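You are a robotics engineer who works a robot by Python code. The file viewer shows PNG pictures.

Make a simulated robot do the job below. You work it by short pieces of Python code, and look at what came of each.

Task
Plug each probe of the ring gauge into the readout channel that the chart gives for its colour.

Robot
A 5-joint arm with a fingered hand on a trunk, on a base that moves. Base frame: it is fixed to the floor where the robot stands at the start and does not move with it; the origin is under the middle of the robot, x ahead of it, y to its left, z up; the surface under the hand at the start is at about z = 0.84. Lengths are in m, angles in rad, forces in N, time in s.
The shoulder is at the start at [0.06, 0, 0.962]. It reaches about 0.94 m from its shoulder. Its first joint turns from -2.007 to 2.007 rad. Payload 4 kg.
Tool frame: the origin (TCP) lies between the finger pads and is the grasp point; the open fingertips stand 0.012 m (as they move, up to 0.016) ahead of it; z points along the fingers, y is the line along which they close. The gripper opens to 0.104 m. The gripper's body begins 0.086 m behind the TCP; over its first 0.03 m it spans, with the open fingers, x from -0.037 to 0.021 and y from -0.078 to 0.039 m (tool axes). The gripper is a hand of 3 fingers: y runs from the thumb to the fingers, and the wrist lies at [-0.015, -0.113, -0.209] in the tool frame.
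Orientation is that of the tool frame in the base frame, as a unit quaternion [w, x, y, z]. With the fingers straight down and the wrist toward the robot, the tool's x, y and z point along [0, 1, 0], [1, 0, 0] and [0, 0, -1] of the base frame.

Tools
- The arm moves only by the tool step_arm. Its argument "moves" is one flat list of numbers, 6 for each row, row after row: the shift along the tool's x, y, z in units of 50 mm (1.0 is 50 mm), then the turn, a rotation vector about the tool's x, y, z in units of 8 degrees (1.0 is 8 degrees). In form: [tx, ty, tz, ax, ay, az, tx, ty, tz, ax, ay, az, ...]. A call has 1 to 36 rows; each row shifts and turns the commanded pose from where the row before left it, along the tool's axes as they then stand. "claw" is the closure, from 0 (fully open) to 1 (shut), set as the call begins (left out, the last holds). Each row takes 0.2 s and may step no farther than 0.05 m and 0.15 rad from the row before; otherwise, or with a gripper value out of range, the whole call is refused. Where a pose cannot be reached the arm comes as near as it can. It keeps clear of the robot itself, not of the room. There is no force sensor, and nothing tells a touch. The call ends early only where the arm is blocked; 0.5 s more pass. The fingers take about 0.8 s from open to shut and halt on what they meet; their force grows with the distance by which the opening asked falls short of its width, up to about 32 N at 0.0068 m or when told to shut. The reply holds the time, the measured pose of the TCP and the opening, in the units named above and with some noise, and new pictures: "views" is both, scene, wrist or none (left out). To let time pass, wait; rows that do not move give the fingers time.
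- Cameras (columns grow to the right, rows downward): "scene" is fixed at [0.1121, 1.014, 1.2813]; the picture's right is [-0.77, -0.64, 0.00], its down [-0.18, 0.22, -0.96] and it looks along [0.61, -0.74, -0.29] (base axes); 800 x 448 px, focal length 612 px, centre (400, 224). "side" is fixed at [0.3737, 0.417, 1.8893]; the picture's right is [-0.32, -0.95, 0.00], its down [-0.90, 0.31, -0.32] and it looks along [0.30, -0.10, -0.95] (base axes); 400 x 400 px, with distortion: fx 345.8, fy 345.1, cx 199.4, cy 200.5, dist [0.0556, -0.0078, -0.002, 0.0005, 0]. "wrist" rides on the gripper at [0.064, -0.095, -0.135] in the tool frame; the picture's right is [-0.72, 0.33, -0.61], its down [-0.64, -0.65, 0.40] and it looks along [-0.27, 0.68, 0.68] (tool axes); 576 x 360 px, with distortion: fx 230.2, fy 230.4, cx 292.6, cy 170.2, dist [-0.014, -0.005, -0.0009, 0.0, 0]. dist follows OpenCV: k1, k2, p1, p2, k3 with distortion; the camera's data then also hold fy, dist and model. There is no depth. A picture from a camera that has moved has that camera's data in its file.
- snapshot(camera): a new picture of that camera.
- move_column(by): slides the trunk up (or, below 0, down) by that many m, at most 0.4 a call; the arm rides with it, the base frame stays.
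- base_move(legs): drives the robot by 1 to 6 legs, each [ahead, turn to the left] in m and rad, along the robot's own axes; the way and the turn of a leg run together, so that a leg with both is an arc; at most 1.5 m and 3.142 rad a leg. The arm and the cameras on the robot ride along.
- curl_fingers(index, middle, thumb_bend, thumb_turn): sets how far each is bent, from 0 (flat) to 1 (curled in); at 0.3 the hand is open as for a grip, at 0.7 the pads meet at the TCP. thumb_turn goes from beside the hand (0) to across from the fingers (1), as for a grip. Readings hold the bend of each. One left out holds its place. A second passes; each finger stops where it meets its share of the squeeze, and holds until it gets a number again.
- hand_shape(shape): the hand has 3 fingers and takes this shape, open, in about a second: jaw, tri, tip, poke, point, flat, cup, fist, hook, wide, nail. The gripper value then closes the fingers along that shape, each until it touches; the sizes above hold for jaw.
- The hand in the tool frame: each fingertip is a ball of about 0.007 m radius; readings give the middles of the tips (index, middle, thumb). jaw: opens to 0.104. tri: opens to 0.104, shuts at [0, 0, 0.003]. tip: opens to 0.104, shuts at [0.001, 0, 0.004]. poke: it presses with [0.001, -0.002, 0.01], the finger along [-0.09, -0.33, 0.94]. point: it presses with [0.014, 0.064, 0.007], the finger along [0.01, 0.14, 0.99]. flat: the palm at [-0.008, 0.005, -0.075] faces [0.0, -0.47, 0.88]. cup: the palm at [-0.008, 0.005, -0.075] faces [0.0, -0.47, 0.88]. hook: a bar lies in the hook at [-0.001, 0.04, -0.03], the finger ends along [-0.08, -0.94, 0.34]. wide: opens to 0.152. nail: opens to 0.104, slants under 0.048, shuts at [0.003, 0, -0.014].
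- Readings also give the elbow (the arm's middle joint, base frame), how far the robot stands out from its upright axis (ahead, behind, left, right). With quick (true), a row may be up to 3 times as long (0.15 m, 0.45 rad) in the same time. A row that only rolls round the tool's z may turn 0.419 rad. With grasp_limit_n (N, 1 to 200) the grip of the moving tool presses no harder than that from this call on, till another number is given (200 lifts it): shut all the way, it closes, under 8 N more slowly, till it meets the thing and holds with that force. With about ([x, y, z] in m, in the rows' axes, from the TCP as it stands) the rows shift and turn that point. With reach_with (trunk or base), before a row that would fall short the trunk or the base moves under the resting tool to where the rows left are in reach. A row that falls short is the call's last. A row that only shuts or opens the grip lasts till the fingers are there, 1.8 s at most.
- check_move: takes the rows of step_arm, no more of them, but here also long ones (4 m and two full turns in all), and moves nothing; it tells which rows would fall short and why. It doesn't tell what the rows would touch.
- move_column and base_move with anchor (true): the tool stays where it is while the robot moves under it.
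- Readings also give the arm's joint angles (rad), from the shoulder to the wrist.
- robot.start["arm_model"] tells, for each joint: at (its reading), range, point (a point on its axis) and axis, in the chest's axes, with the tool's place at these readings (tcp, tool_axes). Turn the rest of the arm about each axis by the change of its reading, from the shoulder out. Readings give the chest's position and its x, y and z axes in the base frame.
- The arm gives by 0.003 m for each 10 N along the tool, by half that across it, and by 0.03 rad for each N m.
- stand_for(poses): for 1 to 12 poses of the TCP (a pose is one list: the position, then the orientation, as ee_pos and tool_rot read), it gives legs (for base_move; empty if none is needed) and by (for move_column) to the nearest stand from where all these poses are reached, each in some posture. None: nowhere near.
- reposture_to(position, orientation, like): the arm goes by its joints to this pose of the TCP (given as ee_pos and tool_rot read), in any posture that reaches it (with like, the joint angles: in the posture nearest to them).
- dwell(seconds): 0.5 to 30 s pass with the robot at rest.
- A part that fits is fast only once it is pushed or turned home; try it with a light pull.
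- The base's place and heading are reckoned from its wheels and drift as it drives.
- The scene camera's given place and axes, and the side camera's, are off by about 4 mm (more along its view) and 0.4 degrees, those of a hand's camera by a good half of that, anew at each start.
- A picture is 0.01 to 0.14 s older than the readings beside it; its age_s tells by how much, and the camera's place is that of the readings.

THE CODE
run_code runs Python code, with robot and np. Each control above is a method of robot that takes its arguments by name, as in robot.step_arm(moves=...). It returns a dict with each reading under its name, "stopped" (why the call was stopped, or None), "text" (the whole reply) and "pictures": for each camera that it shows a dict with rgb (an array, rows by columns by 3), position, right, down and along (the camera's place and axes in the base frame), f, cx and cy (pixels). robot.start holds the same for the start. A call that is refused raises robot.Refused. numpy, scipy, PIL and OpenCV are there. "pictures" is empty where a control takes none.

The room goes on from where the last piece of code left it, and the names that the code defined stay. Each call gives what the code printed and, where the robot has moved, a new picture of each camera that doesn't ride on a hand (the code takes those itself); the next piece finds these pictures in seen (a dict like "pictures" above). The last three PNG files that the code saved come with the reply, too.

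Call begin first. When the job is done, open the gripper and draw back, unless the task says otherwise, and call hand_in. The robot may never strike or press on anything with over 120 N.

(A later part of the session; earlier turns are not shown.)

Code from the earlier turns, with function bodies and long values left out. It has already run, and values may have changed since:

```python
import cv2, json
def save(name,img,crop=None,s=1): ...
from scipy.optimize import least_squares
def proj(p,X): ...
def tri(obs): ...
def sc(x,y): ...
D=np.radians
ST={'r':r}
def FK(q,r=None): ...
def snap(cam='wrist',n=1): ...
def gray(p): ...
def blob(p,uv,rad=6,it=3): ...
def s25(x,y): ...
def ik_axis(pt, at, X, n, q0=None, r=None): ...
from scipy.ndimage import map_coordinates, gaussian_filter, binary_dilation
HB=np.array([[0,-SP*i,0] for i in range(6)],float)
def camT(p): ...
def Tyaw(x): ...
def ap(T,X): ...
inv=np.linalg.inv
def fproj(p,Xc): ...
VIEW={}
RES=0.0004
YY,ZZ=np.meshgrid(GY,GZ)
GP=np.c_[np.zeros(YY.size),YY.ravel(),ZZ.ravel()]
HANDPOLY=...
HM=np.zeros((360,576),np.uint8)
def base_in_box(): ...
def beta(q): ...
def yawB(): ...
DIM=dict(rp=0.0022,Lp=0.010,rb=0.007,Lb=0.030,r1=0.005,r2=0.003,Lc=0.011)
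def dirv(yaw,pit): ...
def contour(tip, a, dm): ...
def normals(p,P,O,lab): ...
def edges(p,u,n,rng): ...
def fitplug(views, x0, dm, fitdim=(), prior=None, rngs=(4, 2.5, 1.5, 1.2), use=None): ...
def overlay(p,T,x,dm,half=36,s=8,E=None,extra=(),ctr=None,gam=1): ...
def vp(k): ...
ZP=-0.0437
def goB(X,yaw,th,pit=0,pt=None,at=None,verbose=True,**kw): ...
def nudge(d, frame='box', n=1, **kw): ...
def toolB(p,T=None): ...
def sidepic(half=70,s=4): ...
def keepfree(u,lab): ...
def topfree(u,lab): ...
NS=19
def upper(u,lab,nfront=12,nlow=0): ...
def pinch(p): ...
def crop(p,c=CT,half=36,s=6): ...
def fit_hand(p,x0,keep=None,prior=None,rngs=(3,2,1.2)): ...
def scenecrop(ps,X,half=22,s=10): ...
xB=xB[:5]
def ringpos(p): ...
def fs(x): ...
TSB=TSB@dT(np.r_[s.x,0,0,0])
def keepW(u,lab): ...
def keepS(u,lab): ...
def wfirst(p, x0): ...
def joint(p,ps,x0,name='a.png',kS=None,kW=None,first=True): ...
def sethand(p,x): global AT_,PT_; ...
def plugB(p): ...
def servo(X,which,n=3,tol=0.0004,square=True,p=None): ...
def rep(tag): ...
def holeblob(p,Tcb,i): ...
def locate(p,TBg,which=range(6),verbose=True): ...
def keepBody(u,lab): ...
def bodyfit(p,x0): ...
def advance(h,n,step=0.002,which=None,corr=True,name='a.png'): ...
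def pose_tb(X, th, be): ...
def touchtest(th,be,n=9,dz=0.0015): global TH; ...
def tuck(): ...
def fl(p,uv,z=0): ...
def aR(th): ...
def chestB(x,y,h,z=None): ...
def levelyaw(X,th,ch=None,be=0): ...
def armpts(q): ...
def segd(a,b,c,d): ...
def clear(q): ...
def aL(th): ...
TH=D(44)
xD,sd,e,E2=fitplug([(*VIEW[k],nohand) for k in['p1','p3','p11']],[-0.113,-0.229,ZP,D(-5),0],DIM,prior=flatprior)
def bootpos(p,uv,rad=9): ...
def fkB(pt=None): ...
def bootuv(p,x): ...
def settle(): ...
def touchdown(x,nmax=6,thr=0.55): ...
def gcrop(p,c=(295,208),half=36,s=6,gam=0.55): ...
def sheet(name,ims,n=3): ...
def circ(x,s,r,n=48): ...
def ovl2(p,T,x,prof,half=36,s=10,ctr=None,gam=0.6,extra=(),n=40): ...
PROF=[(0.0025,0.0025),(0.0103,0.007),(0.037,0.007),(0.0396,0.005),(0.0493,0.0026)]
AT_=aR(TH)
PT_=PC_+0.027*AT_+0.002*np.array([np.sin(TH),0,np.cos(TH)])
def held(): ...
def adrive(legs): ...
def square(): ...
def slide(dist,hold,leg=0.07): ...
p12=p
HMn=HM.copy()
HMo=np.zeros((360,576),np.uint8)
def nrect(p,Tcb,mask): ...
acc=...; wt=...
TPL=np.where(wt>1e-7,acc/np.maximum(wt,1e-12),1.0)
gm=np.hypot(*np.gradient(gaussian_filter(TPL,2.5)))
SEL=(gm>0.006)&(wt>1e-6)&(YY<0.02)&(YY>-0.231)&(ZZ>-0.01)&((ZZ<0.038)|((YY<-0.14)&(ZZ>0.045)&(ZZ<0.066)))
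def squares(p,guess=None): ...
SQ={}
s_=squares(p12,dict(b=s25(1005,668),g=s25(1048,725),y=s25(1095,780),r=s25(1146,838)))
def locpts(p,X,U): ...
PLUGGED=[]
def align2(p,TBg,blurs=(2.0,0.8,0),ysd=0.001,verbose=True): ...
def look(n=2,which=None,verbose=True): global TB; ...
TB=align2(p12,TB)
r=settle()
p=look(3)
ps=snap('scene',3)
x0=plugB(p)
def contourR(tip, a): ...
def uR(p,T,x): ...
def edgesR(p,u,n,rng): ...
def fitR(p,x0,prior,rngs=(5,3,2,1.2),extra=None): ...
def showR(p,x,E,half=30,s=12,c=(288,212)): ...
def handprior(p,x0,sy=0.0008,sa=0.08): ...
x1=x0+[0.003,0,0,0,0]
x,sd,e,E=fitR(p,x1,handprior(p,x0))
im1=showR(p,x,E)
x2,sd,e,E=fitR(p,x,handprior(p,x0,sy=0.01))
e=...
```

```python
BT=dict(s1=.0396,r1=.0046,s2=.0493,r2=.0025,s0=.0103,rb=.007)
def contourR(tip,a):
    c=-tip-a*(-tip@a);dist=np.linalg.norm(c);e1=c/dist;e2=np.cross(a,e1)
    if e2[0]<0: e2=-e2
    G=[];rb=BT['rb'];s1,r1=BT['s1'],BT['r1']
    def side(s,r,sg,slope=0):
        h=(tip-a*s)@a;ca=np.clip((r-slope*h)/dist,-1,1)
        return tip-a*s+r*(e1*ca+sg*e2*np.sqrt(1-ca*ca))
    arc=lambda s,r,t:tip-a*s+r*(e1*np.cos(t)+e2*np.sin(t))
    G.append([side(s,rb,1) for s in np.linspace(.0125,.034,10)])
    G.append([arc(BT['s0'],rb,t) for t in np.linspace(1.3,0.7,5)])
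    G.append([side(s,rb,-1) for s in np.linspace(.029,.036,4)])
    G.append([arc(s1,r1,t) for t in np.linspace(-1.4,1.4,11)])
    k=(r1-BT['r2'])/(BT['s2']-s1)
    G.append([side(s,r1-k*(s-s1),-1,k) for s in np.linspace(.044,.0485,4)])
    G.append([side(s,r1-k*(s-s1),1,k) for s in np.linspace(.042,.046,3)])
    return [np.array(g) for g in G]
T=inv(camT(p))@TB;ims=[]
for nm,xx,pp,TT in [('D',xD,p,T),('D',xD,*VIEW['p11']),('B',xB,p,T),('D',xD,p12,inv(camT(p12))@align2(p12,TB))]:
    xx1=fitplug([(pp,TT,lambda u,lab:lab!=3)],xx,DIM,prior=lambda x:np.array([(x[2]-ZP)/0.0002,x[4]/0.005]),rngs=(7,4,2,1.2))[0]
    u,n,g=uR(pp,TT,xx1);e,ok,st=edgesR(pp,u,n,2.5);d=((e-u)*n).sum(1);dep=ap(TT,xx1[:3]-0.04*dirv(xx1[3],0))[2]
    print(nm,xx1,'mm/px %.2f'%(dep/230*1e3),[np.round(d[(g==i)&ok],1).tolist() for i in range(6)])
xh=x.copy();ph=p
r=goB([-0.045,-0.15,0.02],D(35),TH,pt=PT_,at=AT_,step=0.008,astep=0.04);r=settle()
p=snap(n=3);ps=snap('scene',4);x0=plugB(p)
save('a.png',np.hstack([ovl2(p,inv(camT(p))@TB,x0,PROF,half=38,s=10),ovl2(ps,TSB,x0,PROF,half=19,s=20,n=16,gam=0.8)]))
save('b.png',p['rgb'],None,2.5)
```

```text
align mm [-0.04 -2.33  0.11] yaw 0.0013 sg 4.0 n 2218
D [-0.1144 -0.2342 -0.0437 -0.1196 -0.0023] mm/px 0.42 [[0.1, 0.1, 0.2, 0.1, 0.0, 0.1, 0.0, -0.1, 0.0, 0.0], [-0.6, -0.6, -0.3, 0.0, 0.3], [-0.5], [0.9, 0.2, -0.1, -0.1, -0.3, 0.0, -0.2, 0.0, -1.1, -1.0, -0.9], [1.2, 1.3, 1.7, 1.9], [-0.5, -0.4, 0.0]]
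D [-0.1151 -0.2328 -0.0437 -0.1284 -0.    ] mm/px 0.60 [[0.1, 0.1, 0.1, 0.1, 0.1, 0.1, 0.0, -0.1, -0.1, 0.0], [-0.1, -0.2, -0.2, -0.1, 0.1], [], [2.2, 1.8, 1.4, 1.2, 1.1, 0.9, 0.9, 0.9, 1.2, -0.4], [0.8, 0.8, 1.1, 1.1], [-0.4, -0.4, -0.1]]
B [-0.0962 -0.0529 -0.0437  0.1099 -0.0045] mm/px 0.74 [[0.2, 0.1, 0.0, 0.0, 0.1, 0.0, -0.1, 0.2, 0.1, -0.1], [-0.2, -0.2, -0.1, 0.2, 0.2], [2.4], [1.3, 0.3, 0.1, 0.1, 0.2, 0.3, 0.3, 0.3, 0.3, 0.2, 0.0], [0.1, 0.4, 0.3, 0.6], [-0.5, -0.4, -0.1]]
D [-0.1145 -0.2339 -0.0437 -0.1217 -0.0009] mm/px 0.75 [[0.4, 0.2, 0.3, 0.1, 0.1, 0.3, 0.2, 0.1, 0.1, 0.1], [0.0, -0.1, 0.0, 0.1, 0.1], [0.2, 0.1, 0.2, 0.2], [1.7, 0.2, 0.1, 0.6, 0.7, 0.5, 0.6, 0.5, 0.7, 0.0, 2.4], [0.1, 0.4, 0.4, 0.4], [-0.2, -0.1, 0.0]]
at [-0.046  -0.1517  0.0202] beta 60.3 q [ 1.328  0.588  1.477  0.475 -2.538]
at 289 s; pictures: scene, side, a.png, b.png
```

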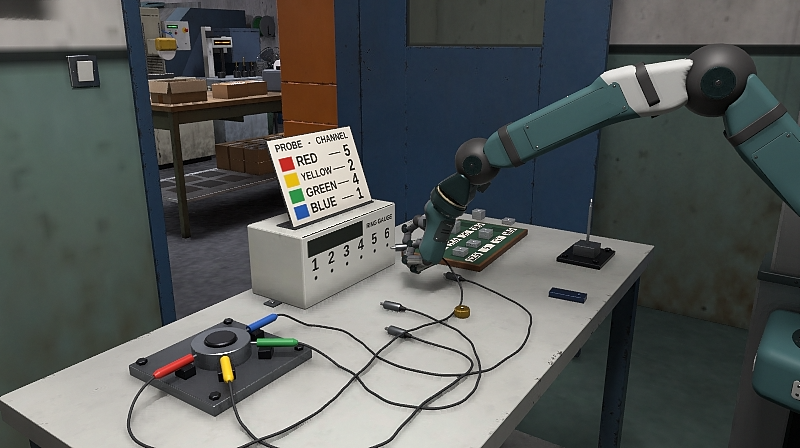

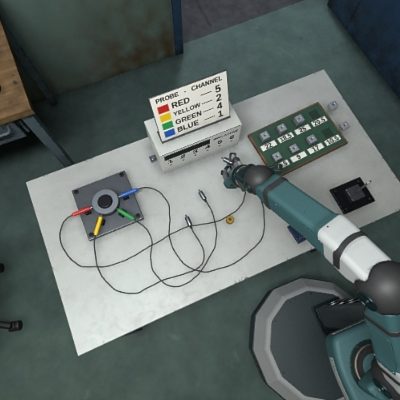

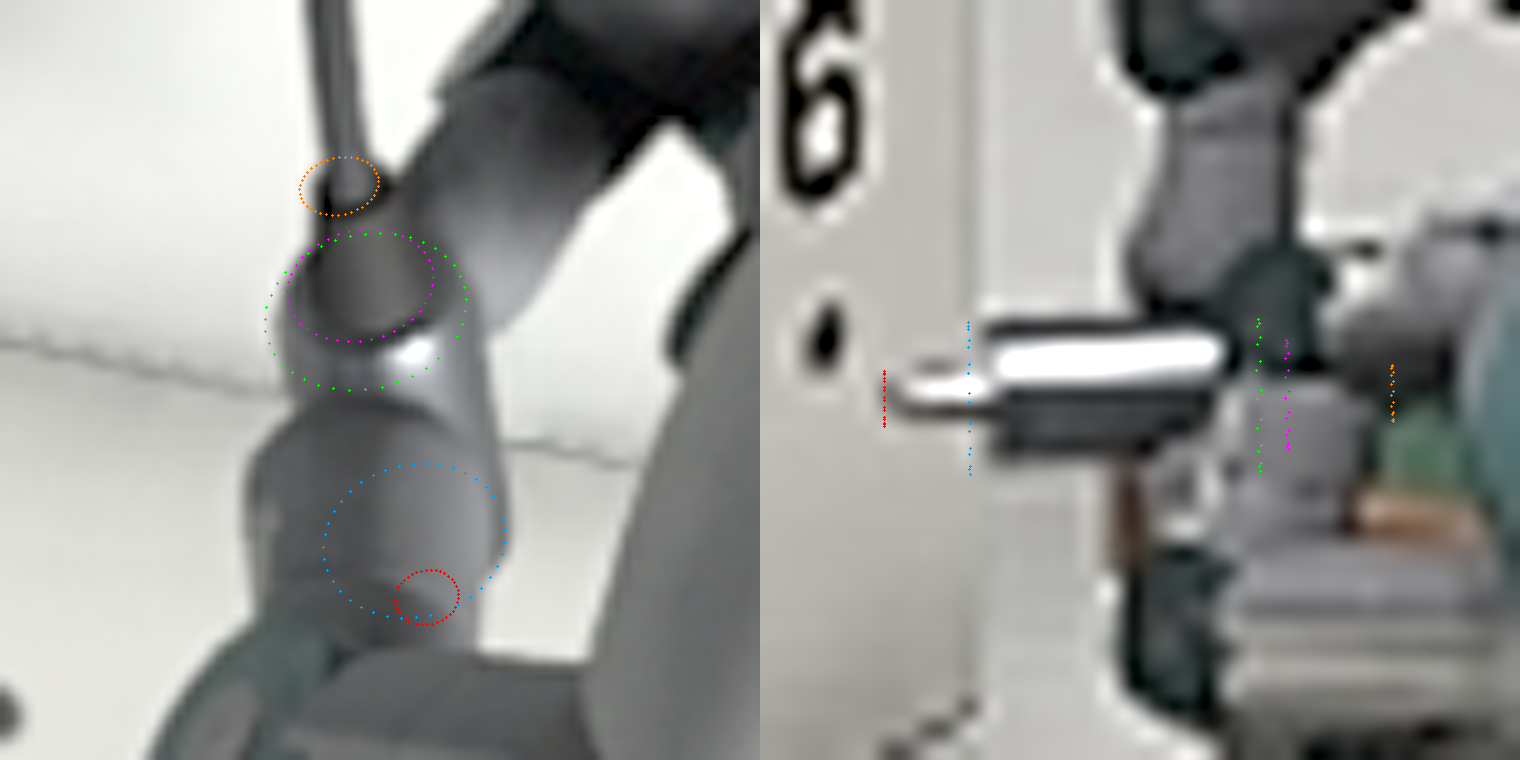

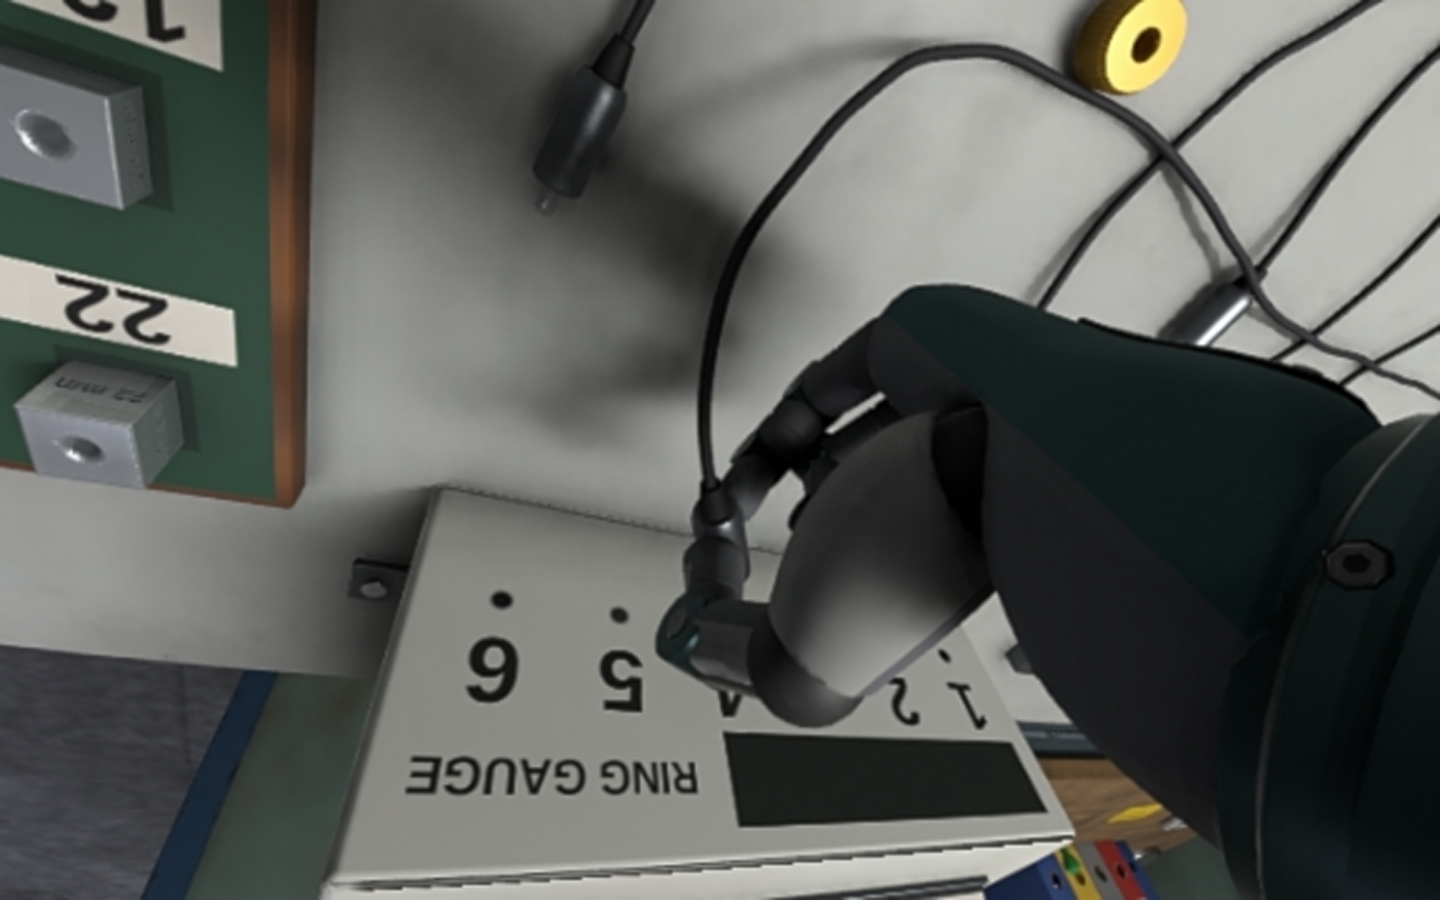

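```python
BT.update(s1=.0393,r1=.0046,r2=.0026)
def keepS2(u,lab):
    k=(lab==0)|(lab==2);k[:6]=True;k[NS:NS+6]=True;return k
GW=np.array([1,1,1,0.4,0.4,0.0])
def fit2(p,ps,x0,prior=None,rngs=(4,2.5,1.5,1.0),verbose=True):
    T=inv(camT(p))@TB;x=np.array(x0)
    for rng in rngs:
        u,n,g=uR(p,T,x);e,ok,st=edgesR(p,u,n,rng);w_=np.minimum(st/14,1)*GW[g]
        if ps is not None:
            cs=lambda x:contour(ap(TSB,x[:3]),TSB[:3,:3]@dirv(x[3],x[4]),DIM)
            P,O,lab=cs(x);us,ns=normals(ps,P,O,lab);es,oks,sts=edges(ps,us,ns,min(rng,2.2));oks&=keepS2(us,lab);ws=np.minimum(sts/30,1)*np.where(lab==0,0.5,1)
        def f(x):
            r_=[(((uR(p,T,x)[0]-e)*n).sum(1)*w_)[ok]/0.25]
            if ps is not None: r_.append((((fproj(ps,cs(x)[0])-es)*ns).sum(1)*ws)[oks]/0.25)
            if prior: r_.append(prior(x))
            return np.concatenate(r_)
        s=least_squares(f,x,x_scale=[1e-3]*3+[.03,.03],loss='soft_l1');x=s.x
    sd=np.sqrt(np.diag(np.linalg.pinv(s.jac.T@s.jac)))
    if verbose: print('tip mm',np.round(x[:3]*1e3,2),'deg',np.round(np.degrees(x[3:]),1),'sd',np.round(sd[:3]*1e3,2),np.round(np.degrees(sd[3:]),1),'rms',round(np.sqrt(np.mean(s.fun**2))*.25,2))
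    im=showR(p,x,(e,n,ok))
    if ps is not None: im=np.hstack([im,overlay(ps,TSB,x,DIM,half=18,s=20,E=(es,ns,oks))])
    return x,im
TB=align2(p,TB,ysd=0.01);print('base',base_in_box())
x0=plugB(p);print(x0)
x,im=fit2(p,ps,x0-np.r_[0.002*dirv(x0[3],0),0,0]);sethand(p,x);save('a.png',im);print(r['fingertips'])
```

```text
align mm [ 1.69 -1.34 -0.27] yaw 0.0083 sg 5.7 n 4337
base [-0.7505 -0.3406  1.5421]
[-0.0469 -0.1494  0.0196  0.6018 -0.0048]
tip mm [ -48.11 -149.9    19.92] deg [33.8 -3.5] sd [0.2  0.17 0.26] [0.3 0.6] rms 0.2
in hand [-0.0174 -0.0051  0.009 ] [-0.717   0.029   0.6964]
[[0.0033, 0.0069, -0.0132], [-0.0091, -0.003, -0.0576], [0.0032, -0.0156, -0.015]]
at 289 s; pictures: a.png
```

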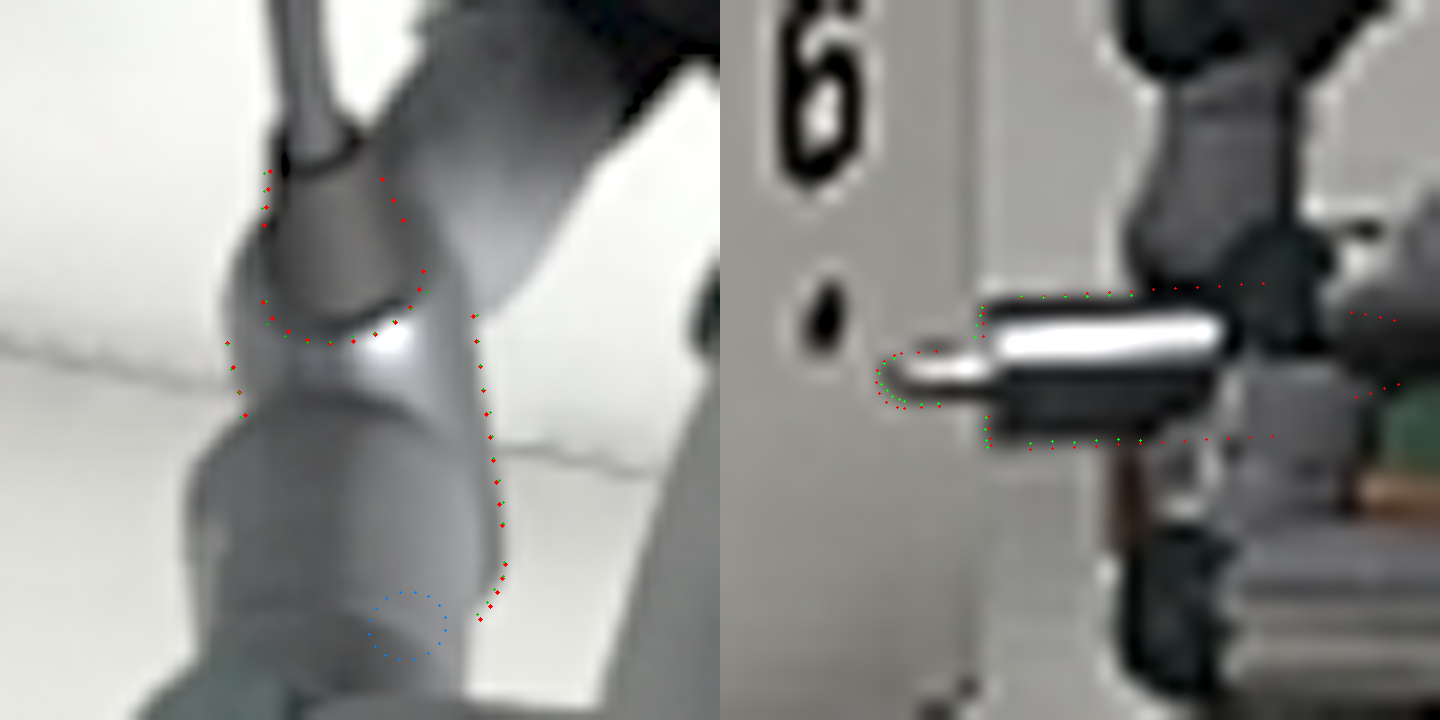

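```python
GP_=PT_-0.026*AT_;GA_=AT_.copy()
def gripprior(p,sax=0.0003,sy=0.001):
    Tt=inv(toolB(p))
    def pr(x):
        a=Tt[:3,:3]@dirv(x[3],x[4]);g=ap(Tt,x[:3])-0.026*a-GP_
        return np.r_[g@GA_/sax,g[1]/sy,(a-GA_)/0.08]
    return pr
def measure(n=2,verbose=True,sax=0.0003):
    p=look(n,verbose=False);x,im=fit2(p,None,plugB(p),prior=gripprior(p,sax),rngs=(3,2,1.2),verbose=verbose);return p,x,im
def sethand(p,x,verbose=False):
    global PT_,AT_
    T=toolB(p);PT_=ap(inv(T),x[:3]);AT_=T[:3,:3].T@dirv(x[3],x[4])
    if verbose: print('in hand',PT_,AT_)
def servo(X,n=5,tol=0.00035,gain=0.7):
    for i in range(n):
        settle();p,x,im=measure();sethand(p,x);d=np.array(X)-x[:3];rot=np.cross(dirv(x[3],x[4]),[1,0,0])
        if np.abs(d[1:]).max()<tol and abs(d[0])<0.0012 and np.linalg.norm(rot)<0.03: return p,x,im
        if i==n-1: return p,x,im
        g=gain if np.linalg.norm(d)<0.003 else 1
        nudge(d*g,n=int(max(1,np.ceil(np.linalg.norm(d)/0.006))),pt=PT_,at=AT_,rot=rot if np.linalg.norm(rot)>0.022 else None)
r=goB(HB[4]+[-0.014,0,0],0,TH,pt=PT_,at=AT_,step=0.008,astep=0.04)
p,x,im=servo(HB[4]+[-0.005,0,0],n=7);print(PT_,AT_,ST['r']['fingertips'])
ps=snap('scene',3);save('a.png',np.hstack([im,ovl2(ps,TSB,x,PROF[:2],half=18,s=20,n=16,gam=0.8,extra=fproj(ps,ap(TSB,HB)))]))
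```

```text
at [-0.0148 -0.1697  0.0002] beta 37.1 q [ 1.337  0.731  1.26   0.522 -1.822]
tip mm [ -13.3  -168.36    2.41] deg [1.  2.8] sd [0.29 0.29 0.34] [0.5 0.7] rms 0.09
tip mm [  -5.99 -168.42   -0.81] deg [-0.5 -0.1] sd [0.29 0.3  0.34] [0.5 0.6] rms 0.11
tip mm [  -4.98 -167.81    0.04] deg [-0.5  0.1] sd [0.28 0.3  0.33] [0.5 0.6] rms 0.11
[-0.0184 -0.0058  0.0079] [-0.7497  0.0049  0.6618] [[0.0033, 0.0069, -0.0132], [-0.0088, -0.0019, -0.0594], [0.0017, -0.0161, -0.0147]]
at 296 s; pictures: scene, side, a.png
```

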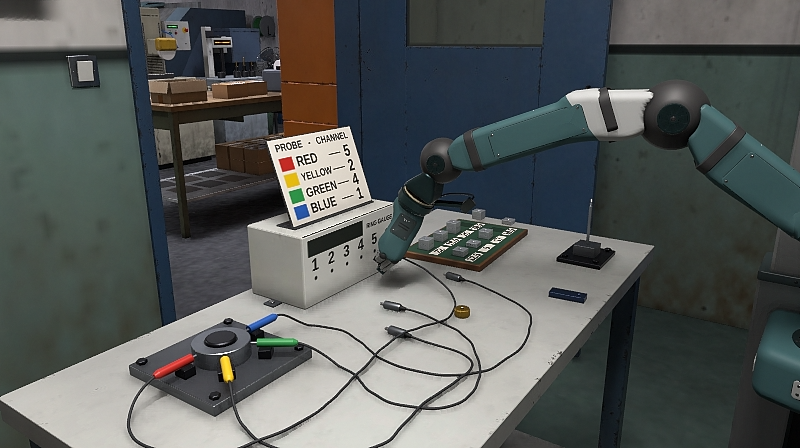

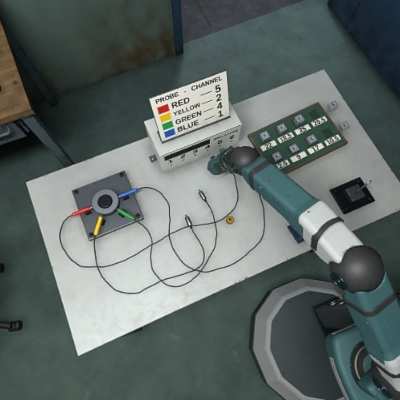

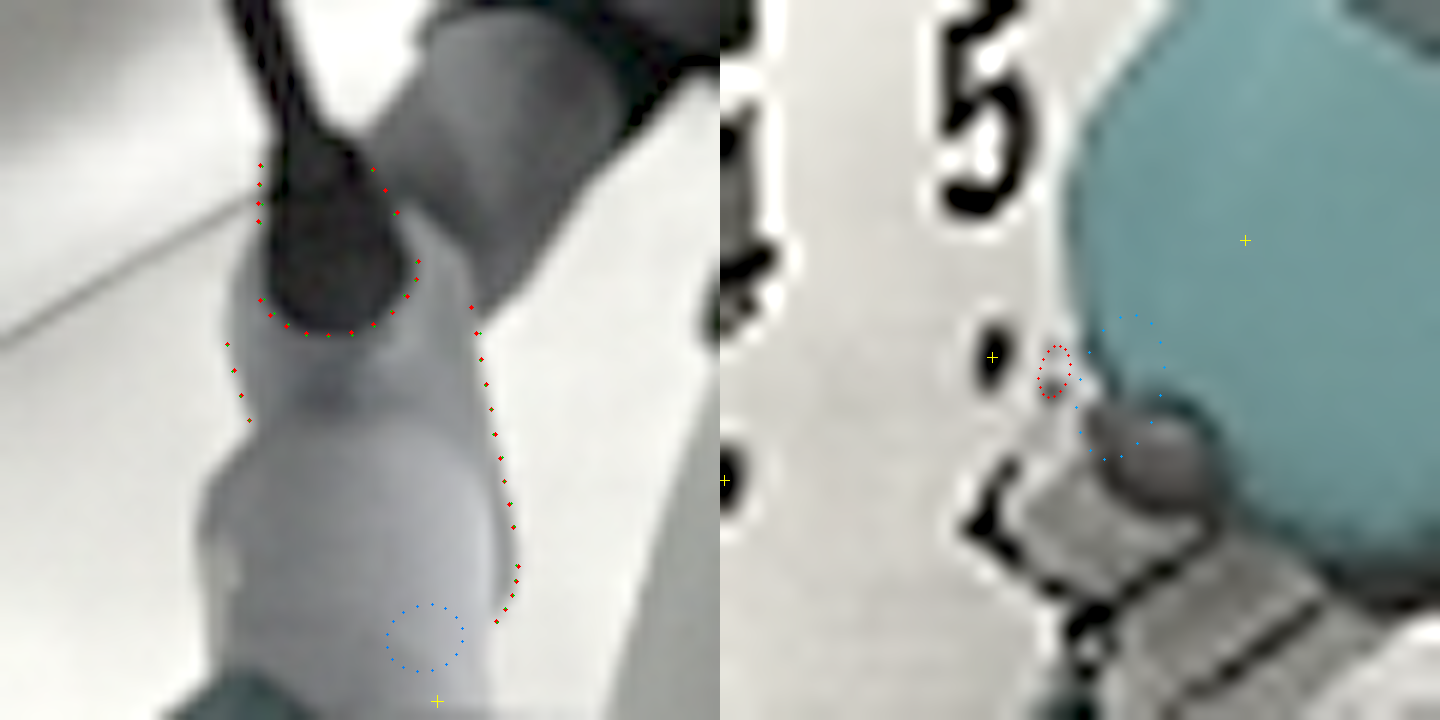

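```python
def push(h,n,step=0.0015,corr=True,name='a.png',stop=True):
    ims=[];p,x,im=measure(verbose=False);sethand(p,x);PT0,AT0=PT_.copy(),AT_.copy()
    for i in range(n):
        d=np.array([step,0,0.])
        if corr and x[0]<0.001: d[1:]=np.clip(0.4*(HB[h]-x[:3])[1:],-0.0004,0.0004)
        nudge(d,pt=PT0,at=AT0);r=settle()
        if r['gripper_width']<0.003: print('LOST',r['fingertips']);break
        p,x,im=measure(verbose=False);T=toolB(p);hp=ap(T,PT0);a=T[:3,:3]@AT0
        dev=np.degrees(np.arccos(np.clip(a@dirv(x[3],x[4]),-1,1)))
        print('hand',np.round((hp-HB[h])*1e3,1),'seen',np.round((x[:3]-HB[h])*1e3,1),np.round(np.degrees(x[3:]),1),'dev %.1f'%dev,'boot',np.round(bootpos(p,(286,202)),1),r['fingertips'][0],r['fingertips'][2])
        ims.append(cv2.resize(im,None,fx=.5,fy=.5,interpolation=cv2.INTER_AREA))
        if stop and (dev>4 or np.linalg.norm(hp-x[:3])>0.0022): print('shift');break
    if ims: sheet(name,ims,4)
    return p,x
p,x=push(4,7)
ps=snap('scene',3);save('b.png',ovl2(ps,TSB,x,PROF[:2],half=18,s=20,n=16,gam=0.8,extra=fproj(ps,ap(TSB,HB))))
```

```text
hand [-3.5 -0.1 -0.2] seen [-3.5 -0.2 -0.1] [-0.5  0.1] dev 0.2 boot [285.2 201.2] [0.0033, 0.0069, -0.0132] [0.0017, -0.0161, -0.0147]
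hand [-2.6  0.5 -0.5] seen [-2.6  0.4 -0.4] [-0.6  0. ] dev 0.2 boot [285.2 201.2] [0.0033, 0.0069, -0.0132] [0.0017, -0.0161, -0.0147]
hand [-1.   0.2 -0.7] seen [-1.   0.1 -0.6] [-0.7 -0. ] dev 0.1 boot [285.2 201.2] [0.0033, 0.0069, -0.0132] [0.0017, -0.0161, -0.0147]
hand [-0.3 -0.   0.2] seen [-0.3 -0.2  0.4] [-0.8  0.2] dev 0.3 boot [285.1 201.3] [0.0033, 0.0069, -0.0132] [0.0017, -0.0161, -0.0147]
hand [ 1.8  0.3 -0. ] seen [ 1.8 -0.1 -0.1] [-1.  -0.2] dev 0.5 boot [285.4 201.2] [0.0033, 0.0069, -0.0132] [0.0017, -0.0161, -0.0147]
hand [ 2.9  0.4 -0.6] seen [ 2.8  0.2 -0.5] [-0.7  1.2] dev 1.4 boot [284.5 200.4] [0.0033, 0.0069, -0.0132] [0.003, -0.0153, -0.0152]
hand [ 4.3 -0.8  0.8] seen [ 4.1  0.2 -0.6] [0.3 1.6] dev 1.7 boot [283.8 198.5] [0.0051, 0.0078, -0.0134] [0.0033, -0.015, -0.014]
at 303 s; pictures: scene, side, a.png, b.png
```

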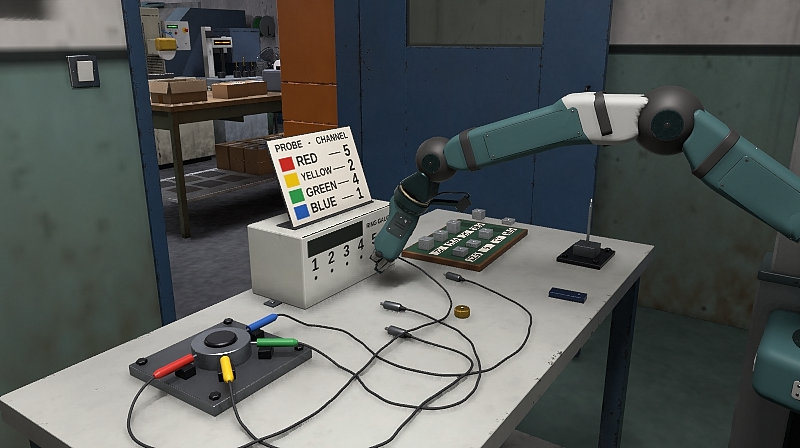

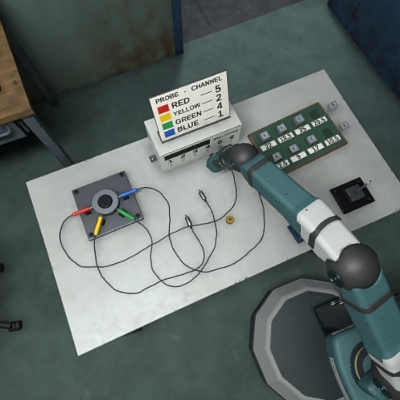

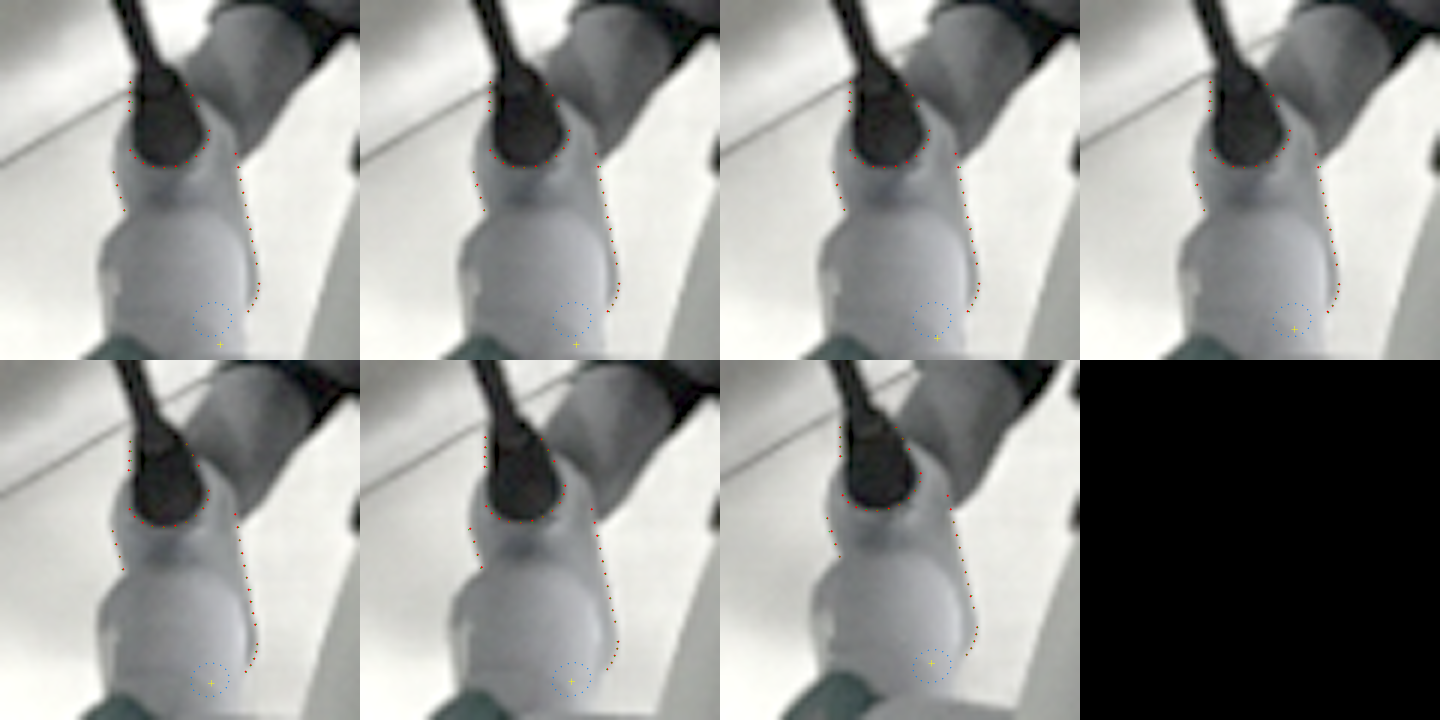

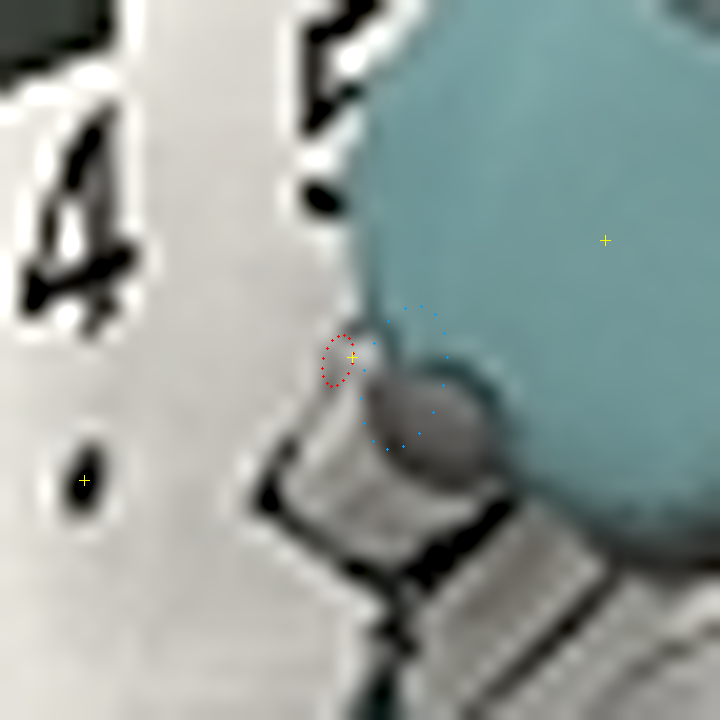

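```python
def depthfit(p,h,x0):
    pr=lambda x:np.r_[(x[1:3]-HB[h][1:])/0.0001,x[3:5]/0.15]
    return fit2(p,None,x0,prior=pr,rngs=(3.5,2,1.2),verbose=False)
def push2(h,n,step=0.001,name='a.png',x=None,d=None,maxgive=0.007):
    ims=[];PT0,AT0=PT_.copy(),AT_.copy()
    for i in range(n+1):
        if i: nudge(np.array([step,0,0.]) if d is None else d,pt=PT0,at=AT0);r=settle()
        r=ST['r']
        if r['gripper_width']<0.002: print('LOST',r['fingertips']);break
        p=look(2,verbose=False);x,im=depthfit(p,h,x);T=toolB(p);hp=ap(T,PT0)
        print('hand',np.round((hp-HB[h])*1e3,1),'fk',np.round((fkB(PT0)-HB[h])*1e3,1),'depth',np.round((x[:3]-HB[h])*1e3,1),np.round(np.degrees(x[3:]),1),'boot',np.round(bootpos(p,fproj(p,ap(inv(camT(p))@TB,(x[:3]-0.043*dirv(x[3],x[4]))[None]))[0]),1),r['fingertips'][0],r['fingertips'][2])
        ims.append(cv2.resize(im,None,fx=.5,fy=.5,interpolation=cv2.INTER_AREA))
        if hp[0]-x[0]>maxgive or np.abs(x[3:]).max()>D(8): print('stop');break
    if ims: sheet(name,ims,4)
    return p,x
p,x=push2(4,3,x=x)
```

```text
hand [ 4.3 -0.8  0.8] fk [ 4.7 -0.4  1. ] depth [ 3. -0. -0.] [0.3 1.2] boot [283.8 198.5] [0.0051, 0.0078, -0.0134] [0.0033, -0.015, -0.014]
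hand [ 4.8 -0.9  0.9] fk [ 5.2 -0.1  0.4] depth [ 3.3 -0.  -0. ] [0.7 1.2] boot [283.6 198.4] [0.0051, 0.0078, -0.0134] [0.0033, -0.015, -0.014]
hand [ 5.9 -0.8  1.3] fk [7.1 0.2 0.9] depth [ 4.1 -0.  -0. ] [0.6 0.1] boot [283.7 198.4] [0.0051, 0.0078, -0.0134] [0.0033, -0.015, -0.014]
hand [ 6.4 -0.9  1. ] fk [ 7.8 -0.6  0.3] depth [ 4.5 -0.  -0. ] [0.8 0.8] boot [283.4 198.3] [0.0051, 0.0078, -0.0134] [0.0033, -0.015, -0.014]
at 306 s; pictures: scene, side, a.png
```

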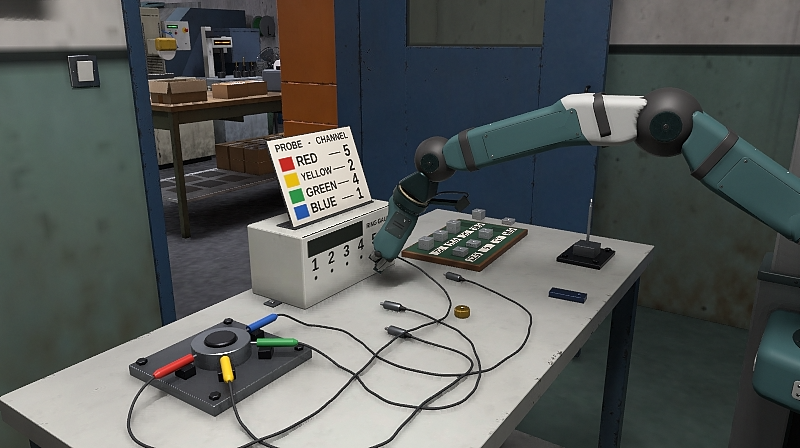

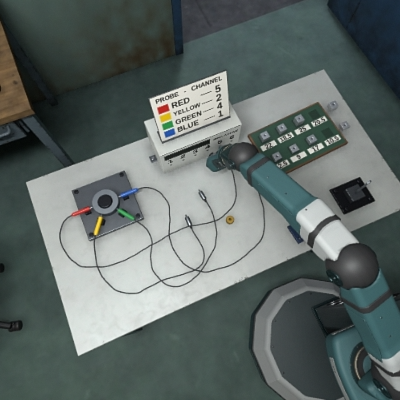

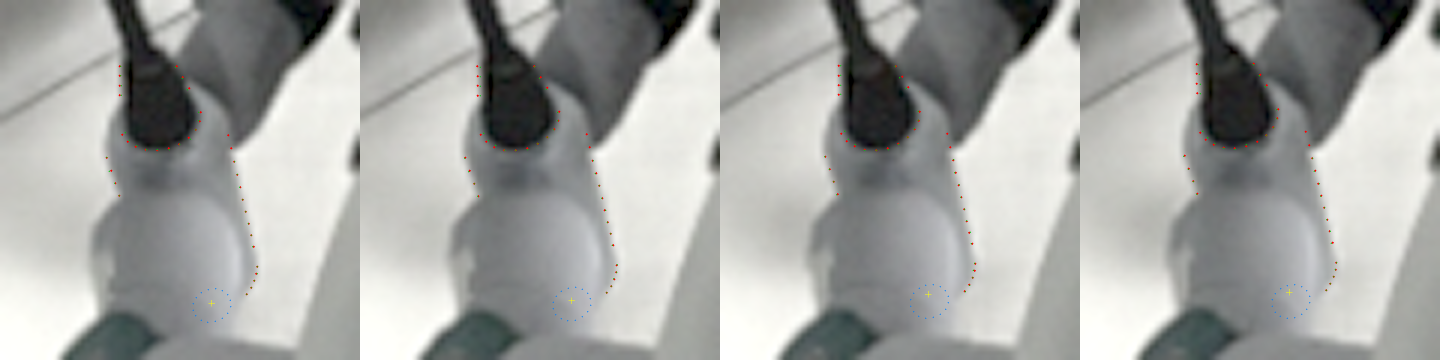

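```python
p,x=push2(4,7,step=0.0012,x=x,maxgive=0.005)
```

```text
hand [ 6.4 -0.9  1. ] fk [ 7.8 -0.6  0.3] depth [ 4.4 -0.  -0. ] [0.9 0.6] boot [283.4 198.2] [0.0051, 0.0078, -0.0134] [0.0033, -0.015, -0.014]
hand [ 7.1 -0.7  0.9] fk [ 8.1 -0.7  2.3] depth [ 4.9 -0.1 -0. ] [0.3 1.1] boot [283.3 197.8] [0.0051, 0.0078, -0.0134] [0.0038, -0.0148, -0.0137]
hand [ 7.6 -0.5  0.9] fk [ 8.8 -0.6  3.1] depth [ 5.3 -0.1 -0. ] [0.  1.2] boot [283.2 197.4] [0.0051, 0.0078, -0.0134] [0.0038, -0.0148, -0.0137]
hand [ 8.9 -0.4  1. ] fk [10.4 -0.4  1.9] depth [ 5.9 -0.1 -0. ] [-0.3  0.9] boot [283.1 196.9] [0.0051, 0.0078, -0.0134] [0.0032, -0.0155, -0.0151]
hand [11.3 -0.4  1. ] fk [12.7  1.3  1.6] depth [ 8.6 -0.1 -0. ] [-0.3  1.3] boot [283.  196.9] [0.0051, 0.0078, -0.0134] [0.0049, -0.0157, -0.0145]
hand [12.6 -0.6  1. ] fk [13.2 -0.3  1.2] depth [ 9.9 -0.1 -0. ] [0.  1.2] boot [283.  197.2] [0.0051, 0.0078, -0.0134] [0.003, -0.0154, -0.0149]
hand [12.6 -0.8  0.8] fk [13.   0.   2.2] depth [10.3 -0.1 -0. ] [-0.3  0.9] boot [283.9 197.4] [0.0043, 0.009, -0.0131] [0.0025, -0.0151, -0.0151]
hand [12.5 -0.9  0.7] fk [12.9 -0.   2.2] depth [10.3 -0.  -0. ] [-0.3  1.1] boot [284.2 197.5] [0.0043, 0.009, -0.0131] [0.0025, -0.0151, -0.0151]
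at 313 s; pictures: scene, side, a.png
```

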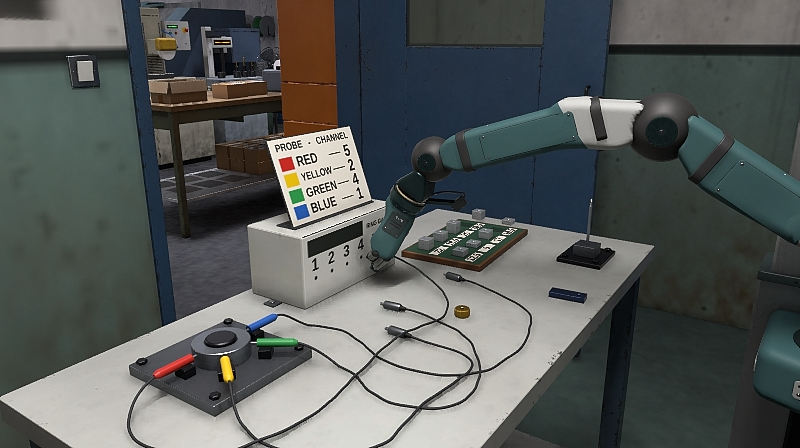

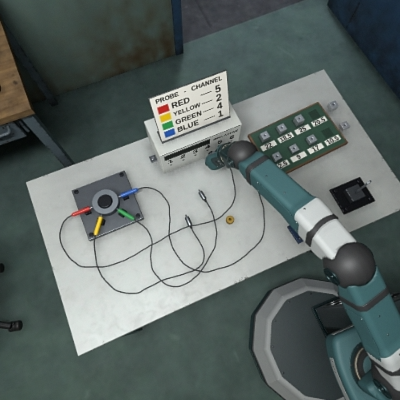

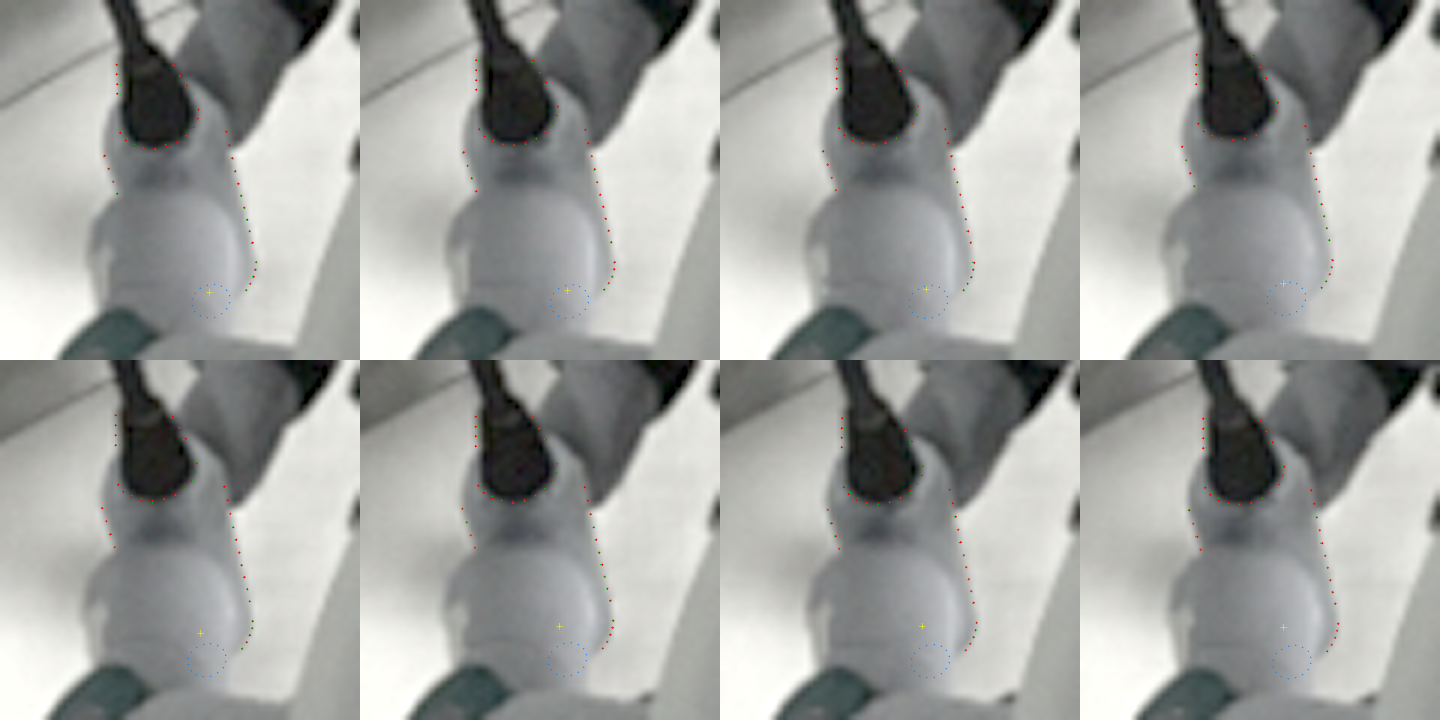

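```python
p,x=push2(4,5,step=-0.0011,x=x,maxgive=0.005)
```

```text
hand [12.5 -0.9  0.7] fk [12.9 -0.   2.2] depth [10.3 -0.  -0. ] [-0.3  1.1] boot [284.2 197.5] [0.0043, 0.009, -0.0131] [0.0025, -0.0151, -0.0151]
hand [12.5 -0.9  0.7] fk [12.7  0.   1. ] depth [10.2 -0.  -0. ] [-0.2  1. ] boot [284.3 197.5] [0.0043, 0.009, -0.0131] [0.0025, -0.0151, -0.0151]
hand [12.4 -1.   0.7] fk [12.5 -0.2  2.1] depth [10.4 -0.1 -0. ] [-0.3  1.2] boot [284.3 197.6] [0.0043, 0.009, -0.0131] [0.0025, -0.0151, -0.0151]
hand [12.3 -0.9  0.7] fk [11.9  0.5  0.5] depth [10.2 -0.  -0. ] [-0.3  1.1] boot [284.3 197.8] [0.0043, 0.009, -0.0131] [0.0025, -0.0151, -0.0151]
hand [12.  -0.9  0.6] fk [12.   0.2 -0.2] depth [10.2 -0.  -0. ] [-0.3  1.1] boot [284.5 198.1] [0.0043, 0.009, -0.0131] [0.0035, -0.0148, -0.0146]
hand [11.3 -0.6 -0. ] fk [11.5  2.3  0.2] depth [10.1 -0.1 -0. ] [-0.3  0.8] boot [284.9 199.4] [0.0043, 0.009, -0.0131] [0.0018, -0.0155, -0.0134]
at 317 s; pictures: scene, side, a.png
```

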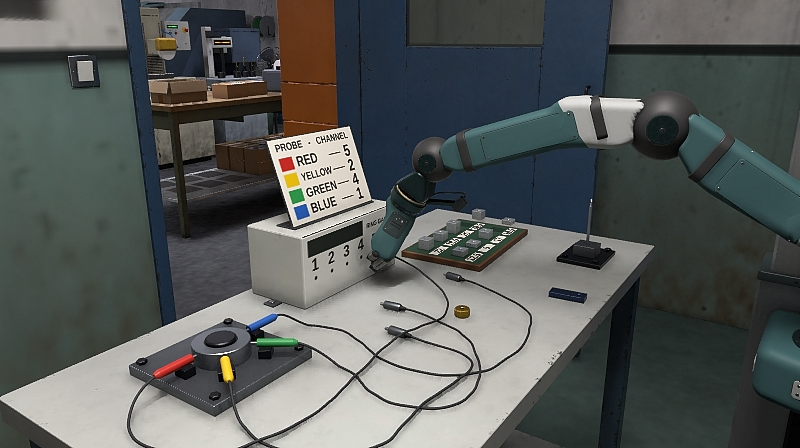

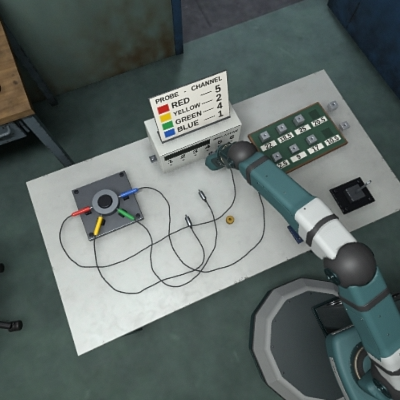

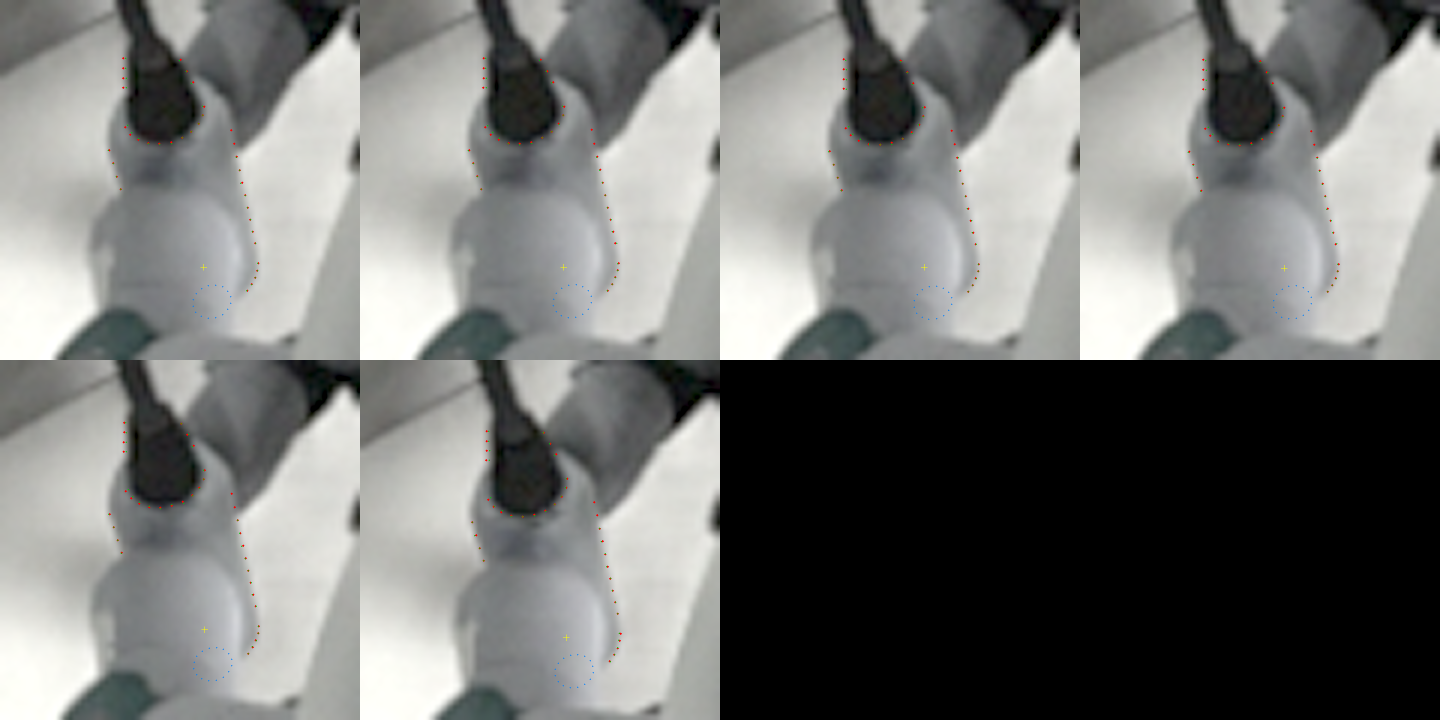

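```python
p,x=push2(4,2,step=-0.0011,x=x,maxgive=0.005)
```

```text
hand [11.3 -0.6 -0. ] fk [11.5  2.3  0.3] depth [10.1 -0.1 -0. ] [-0.3  0.7] boot [284.9 199.4] [0.0043, 0.009, -0.0131] [0.0018, -0.0155, -0.0134]
hand [10.7 -0.5  1. ] fk [9.8 2.5 1.4] depth [10.4 -0.  -0. ] [ 0.1 -0.2] boot [284.5 200.2] [0.0047, 0.008, -0.0133] [0.0012, -0.0156, -0.0133]
hand [ 9.3 -0.8  0. ] fk [9.6 1.2 0.4] depth [10.5  0.   0. ] [-0.5  1.7] boot [285.8 200.4] [0.0032, 0.008, -0.0119] [0.0015, -0.0149, -0.0137]
at 320 s; pictures: scene, side, a.png
```

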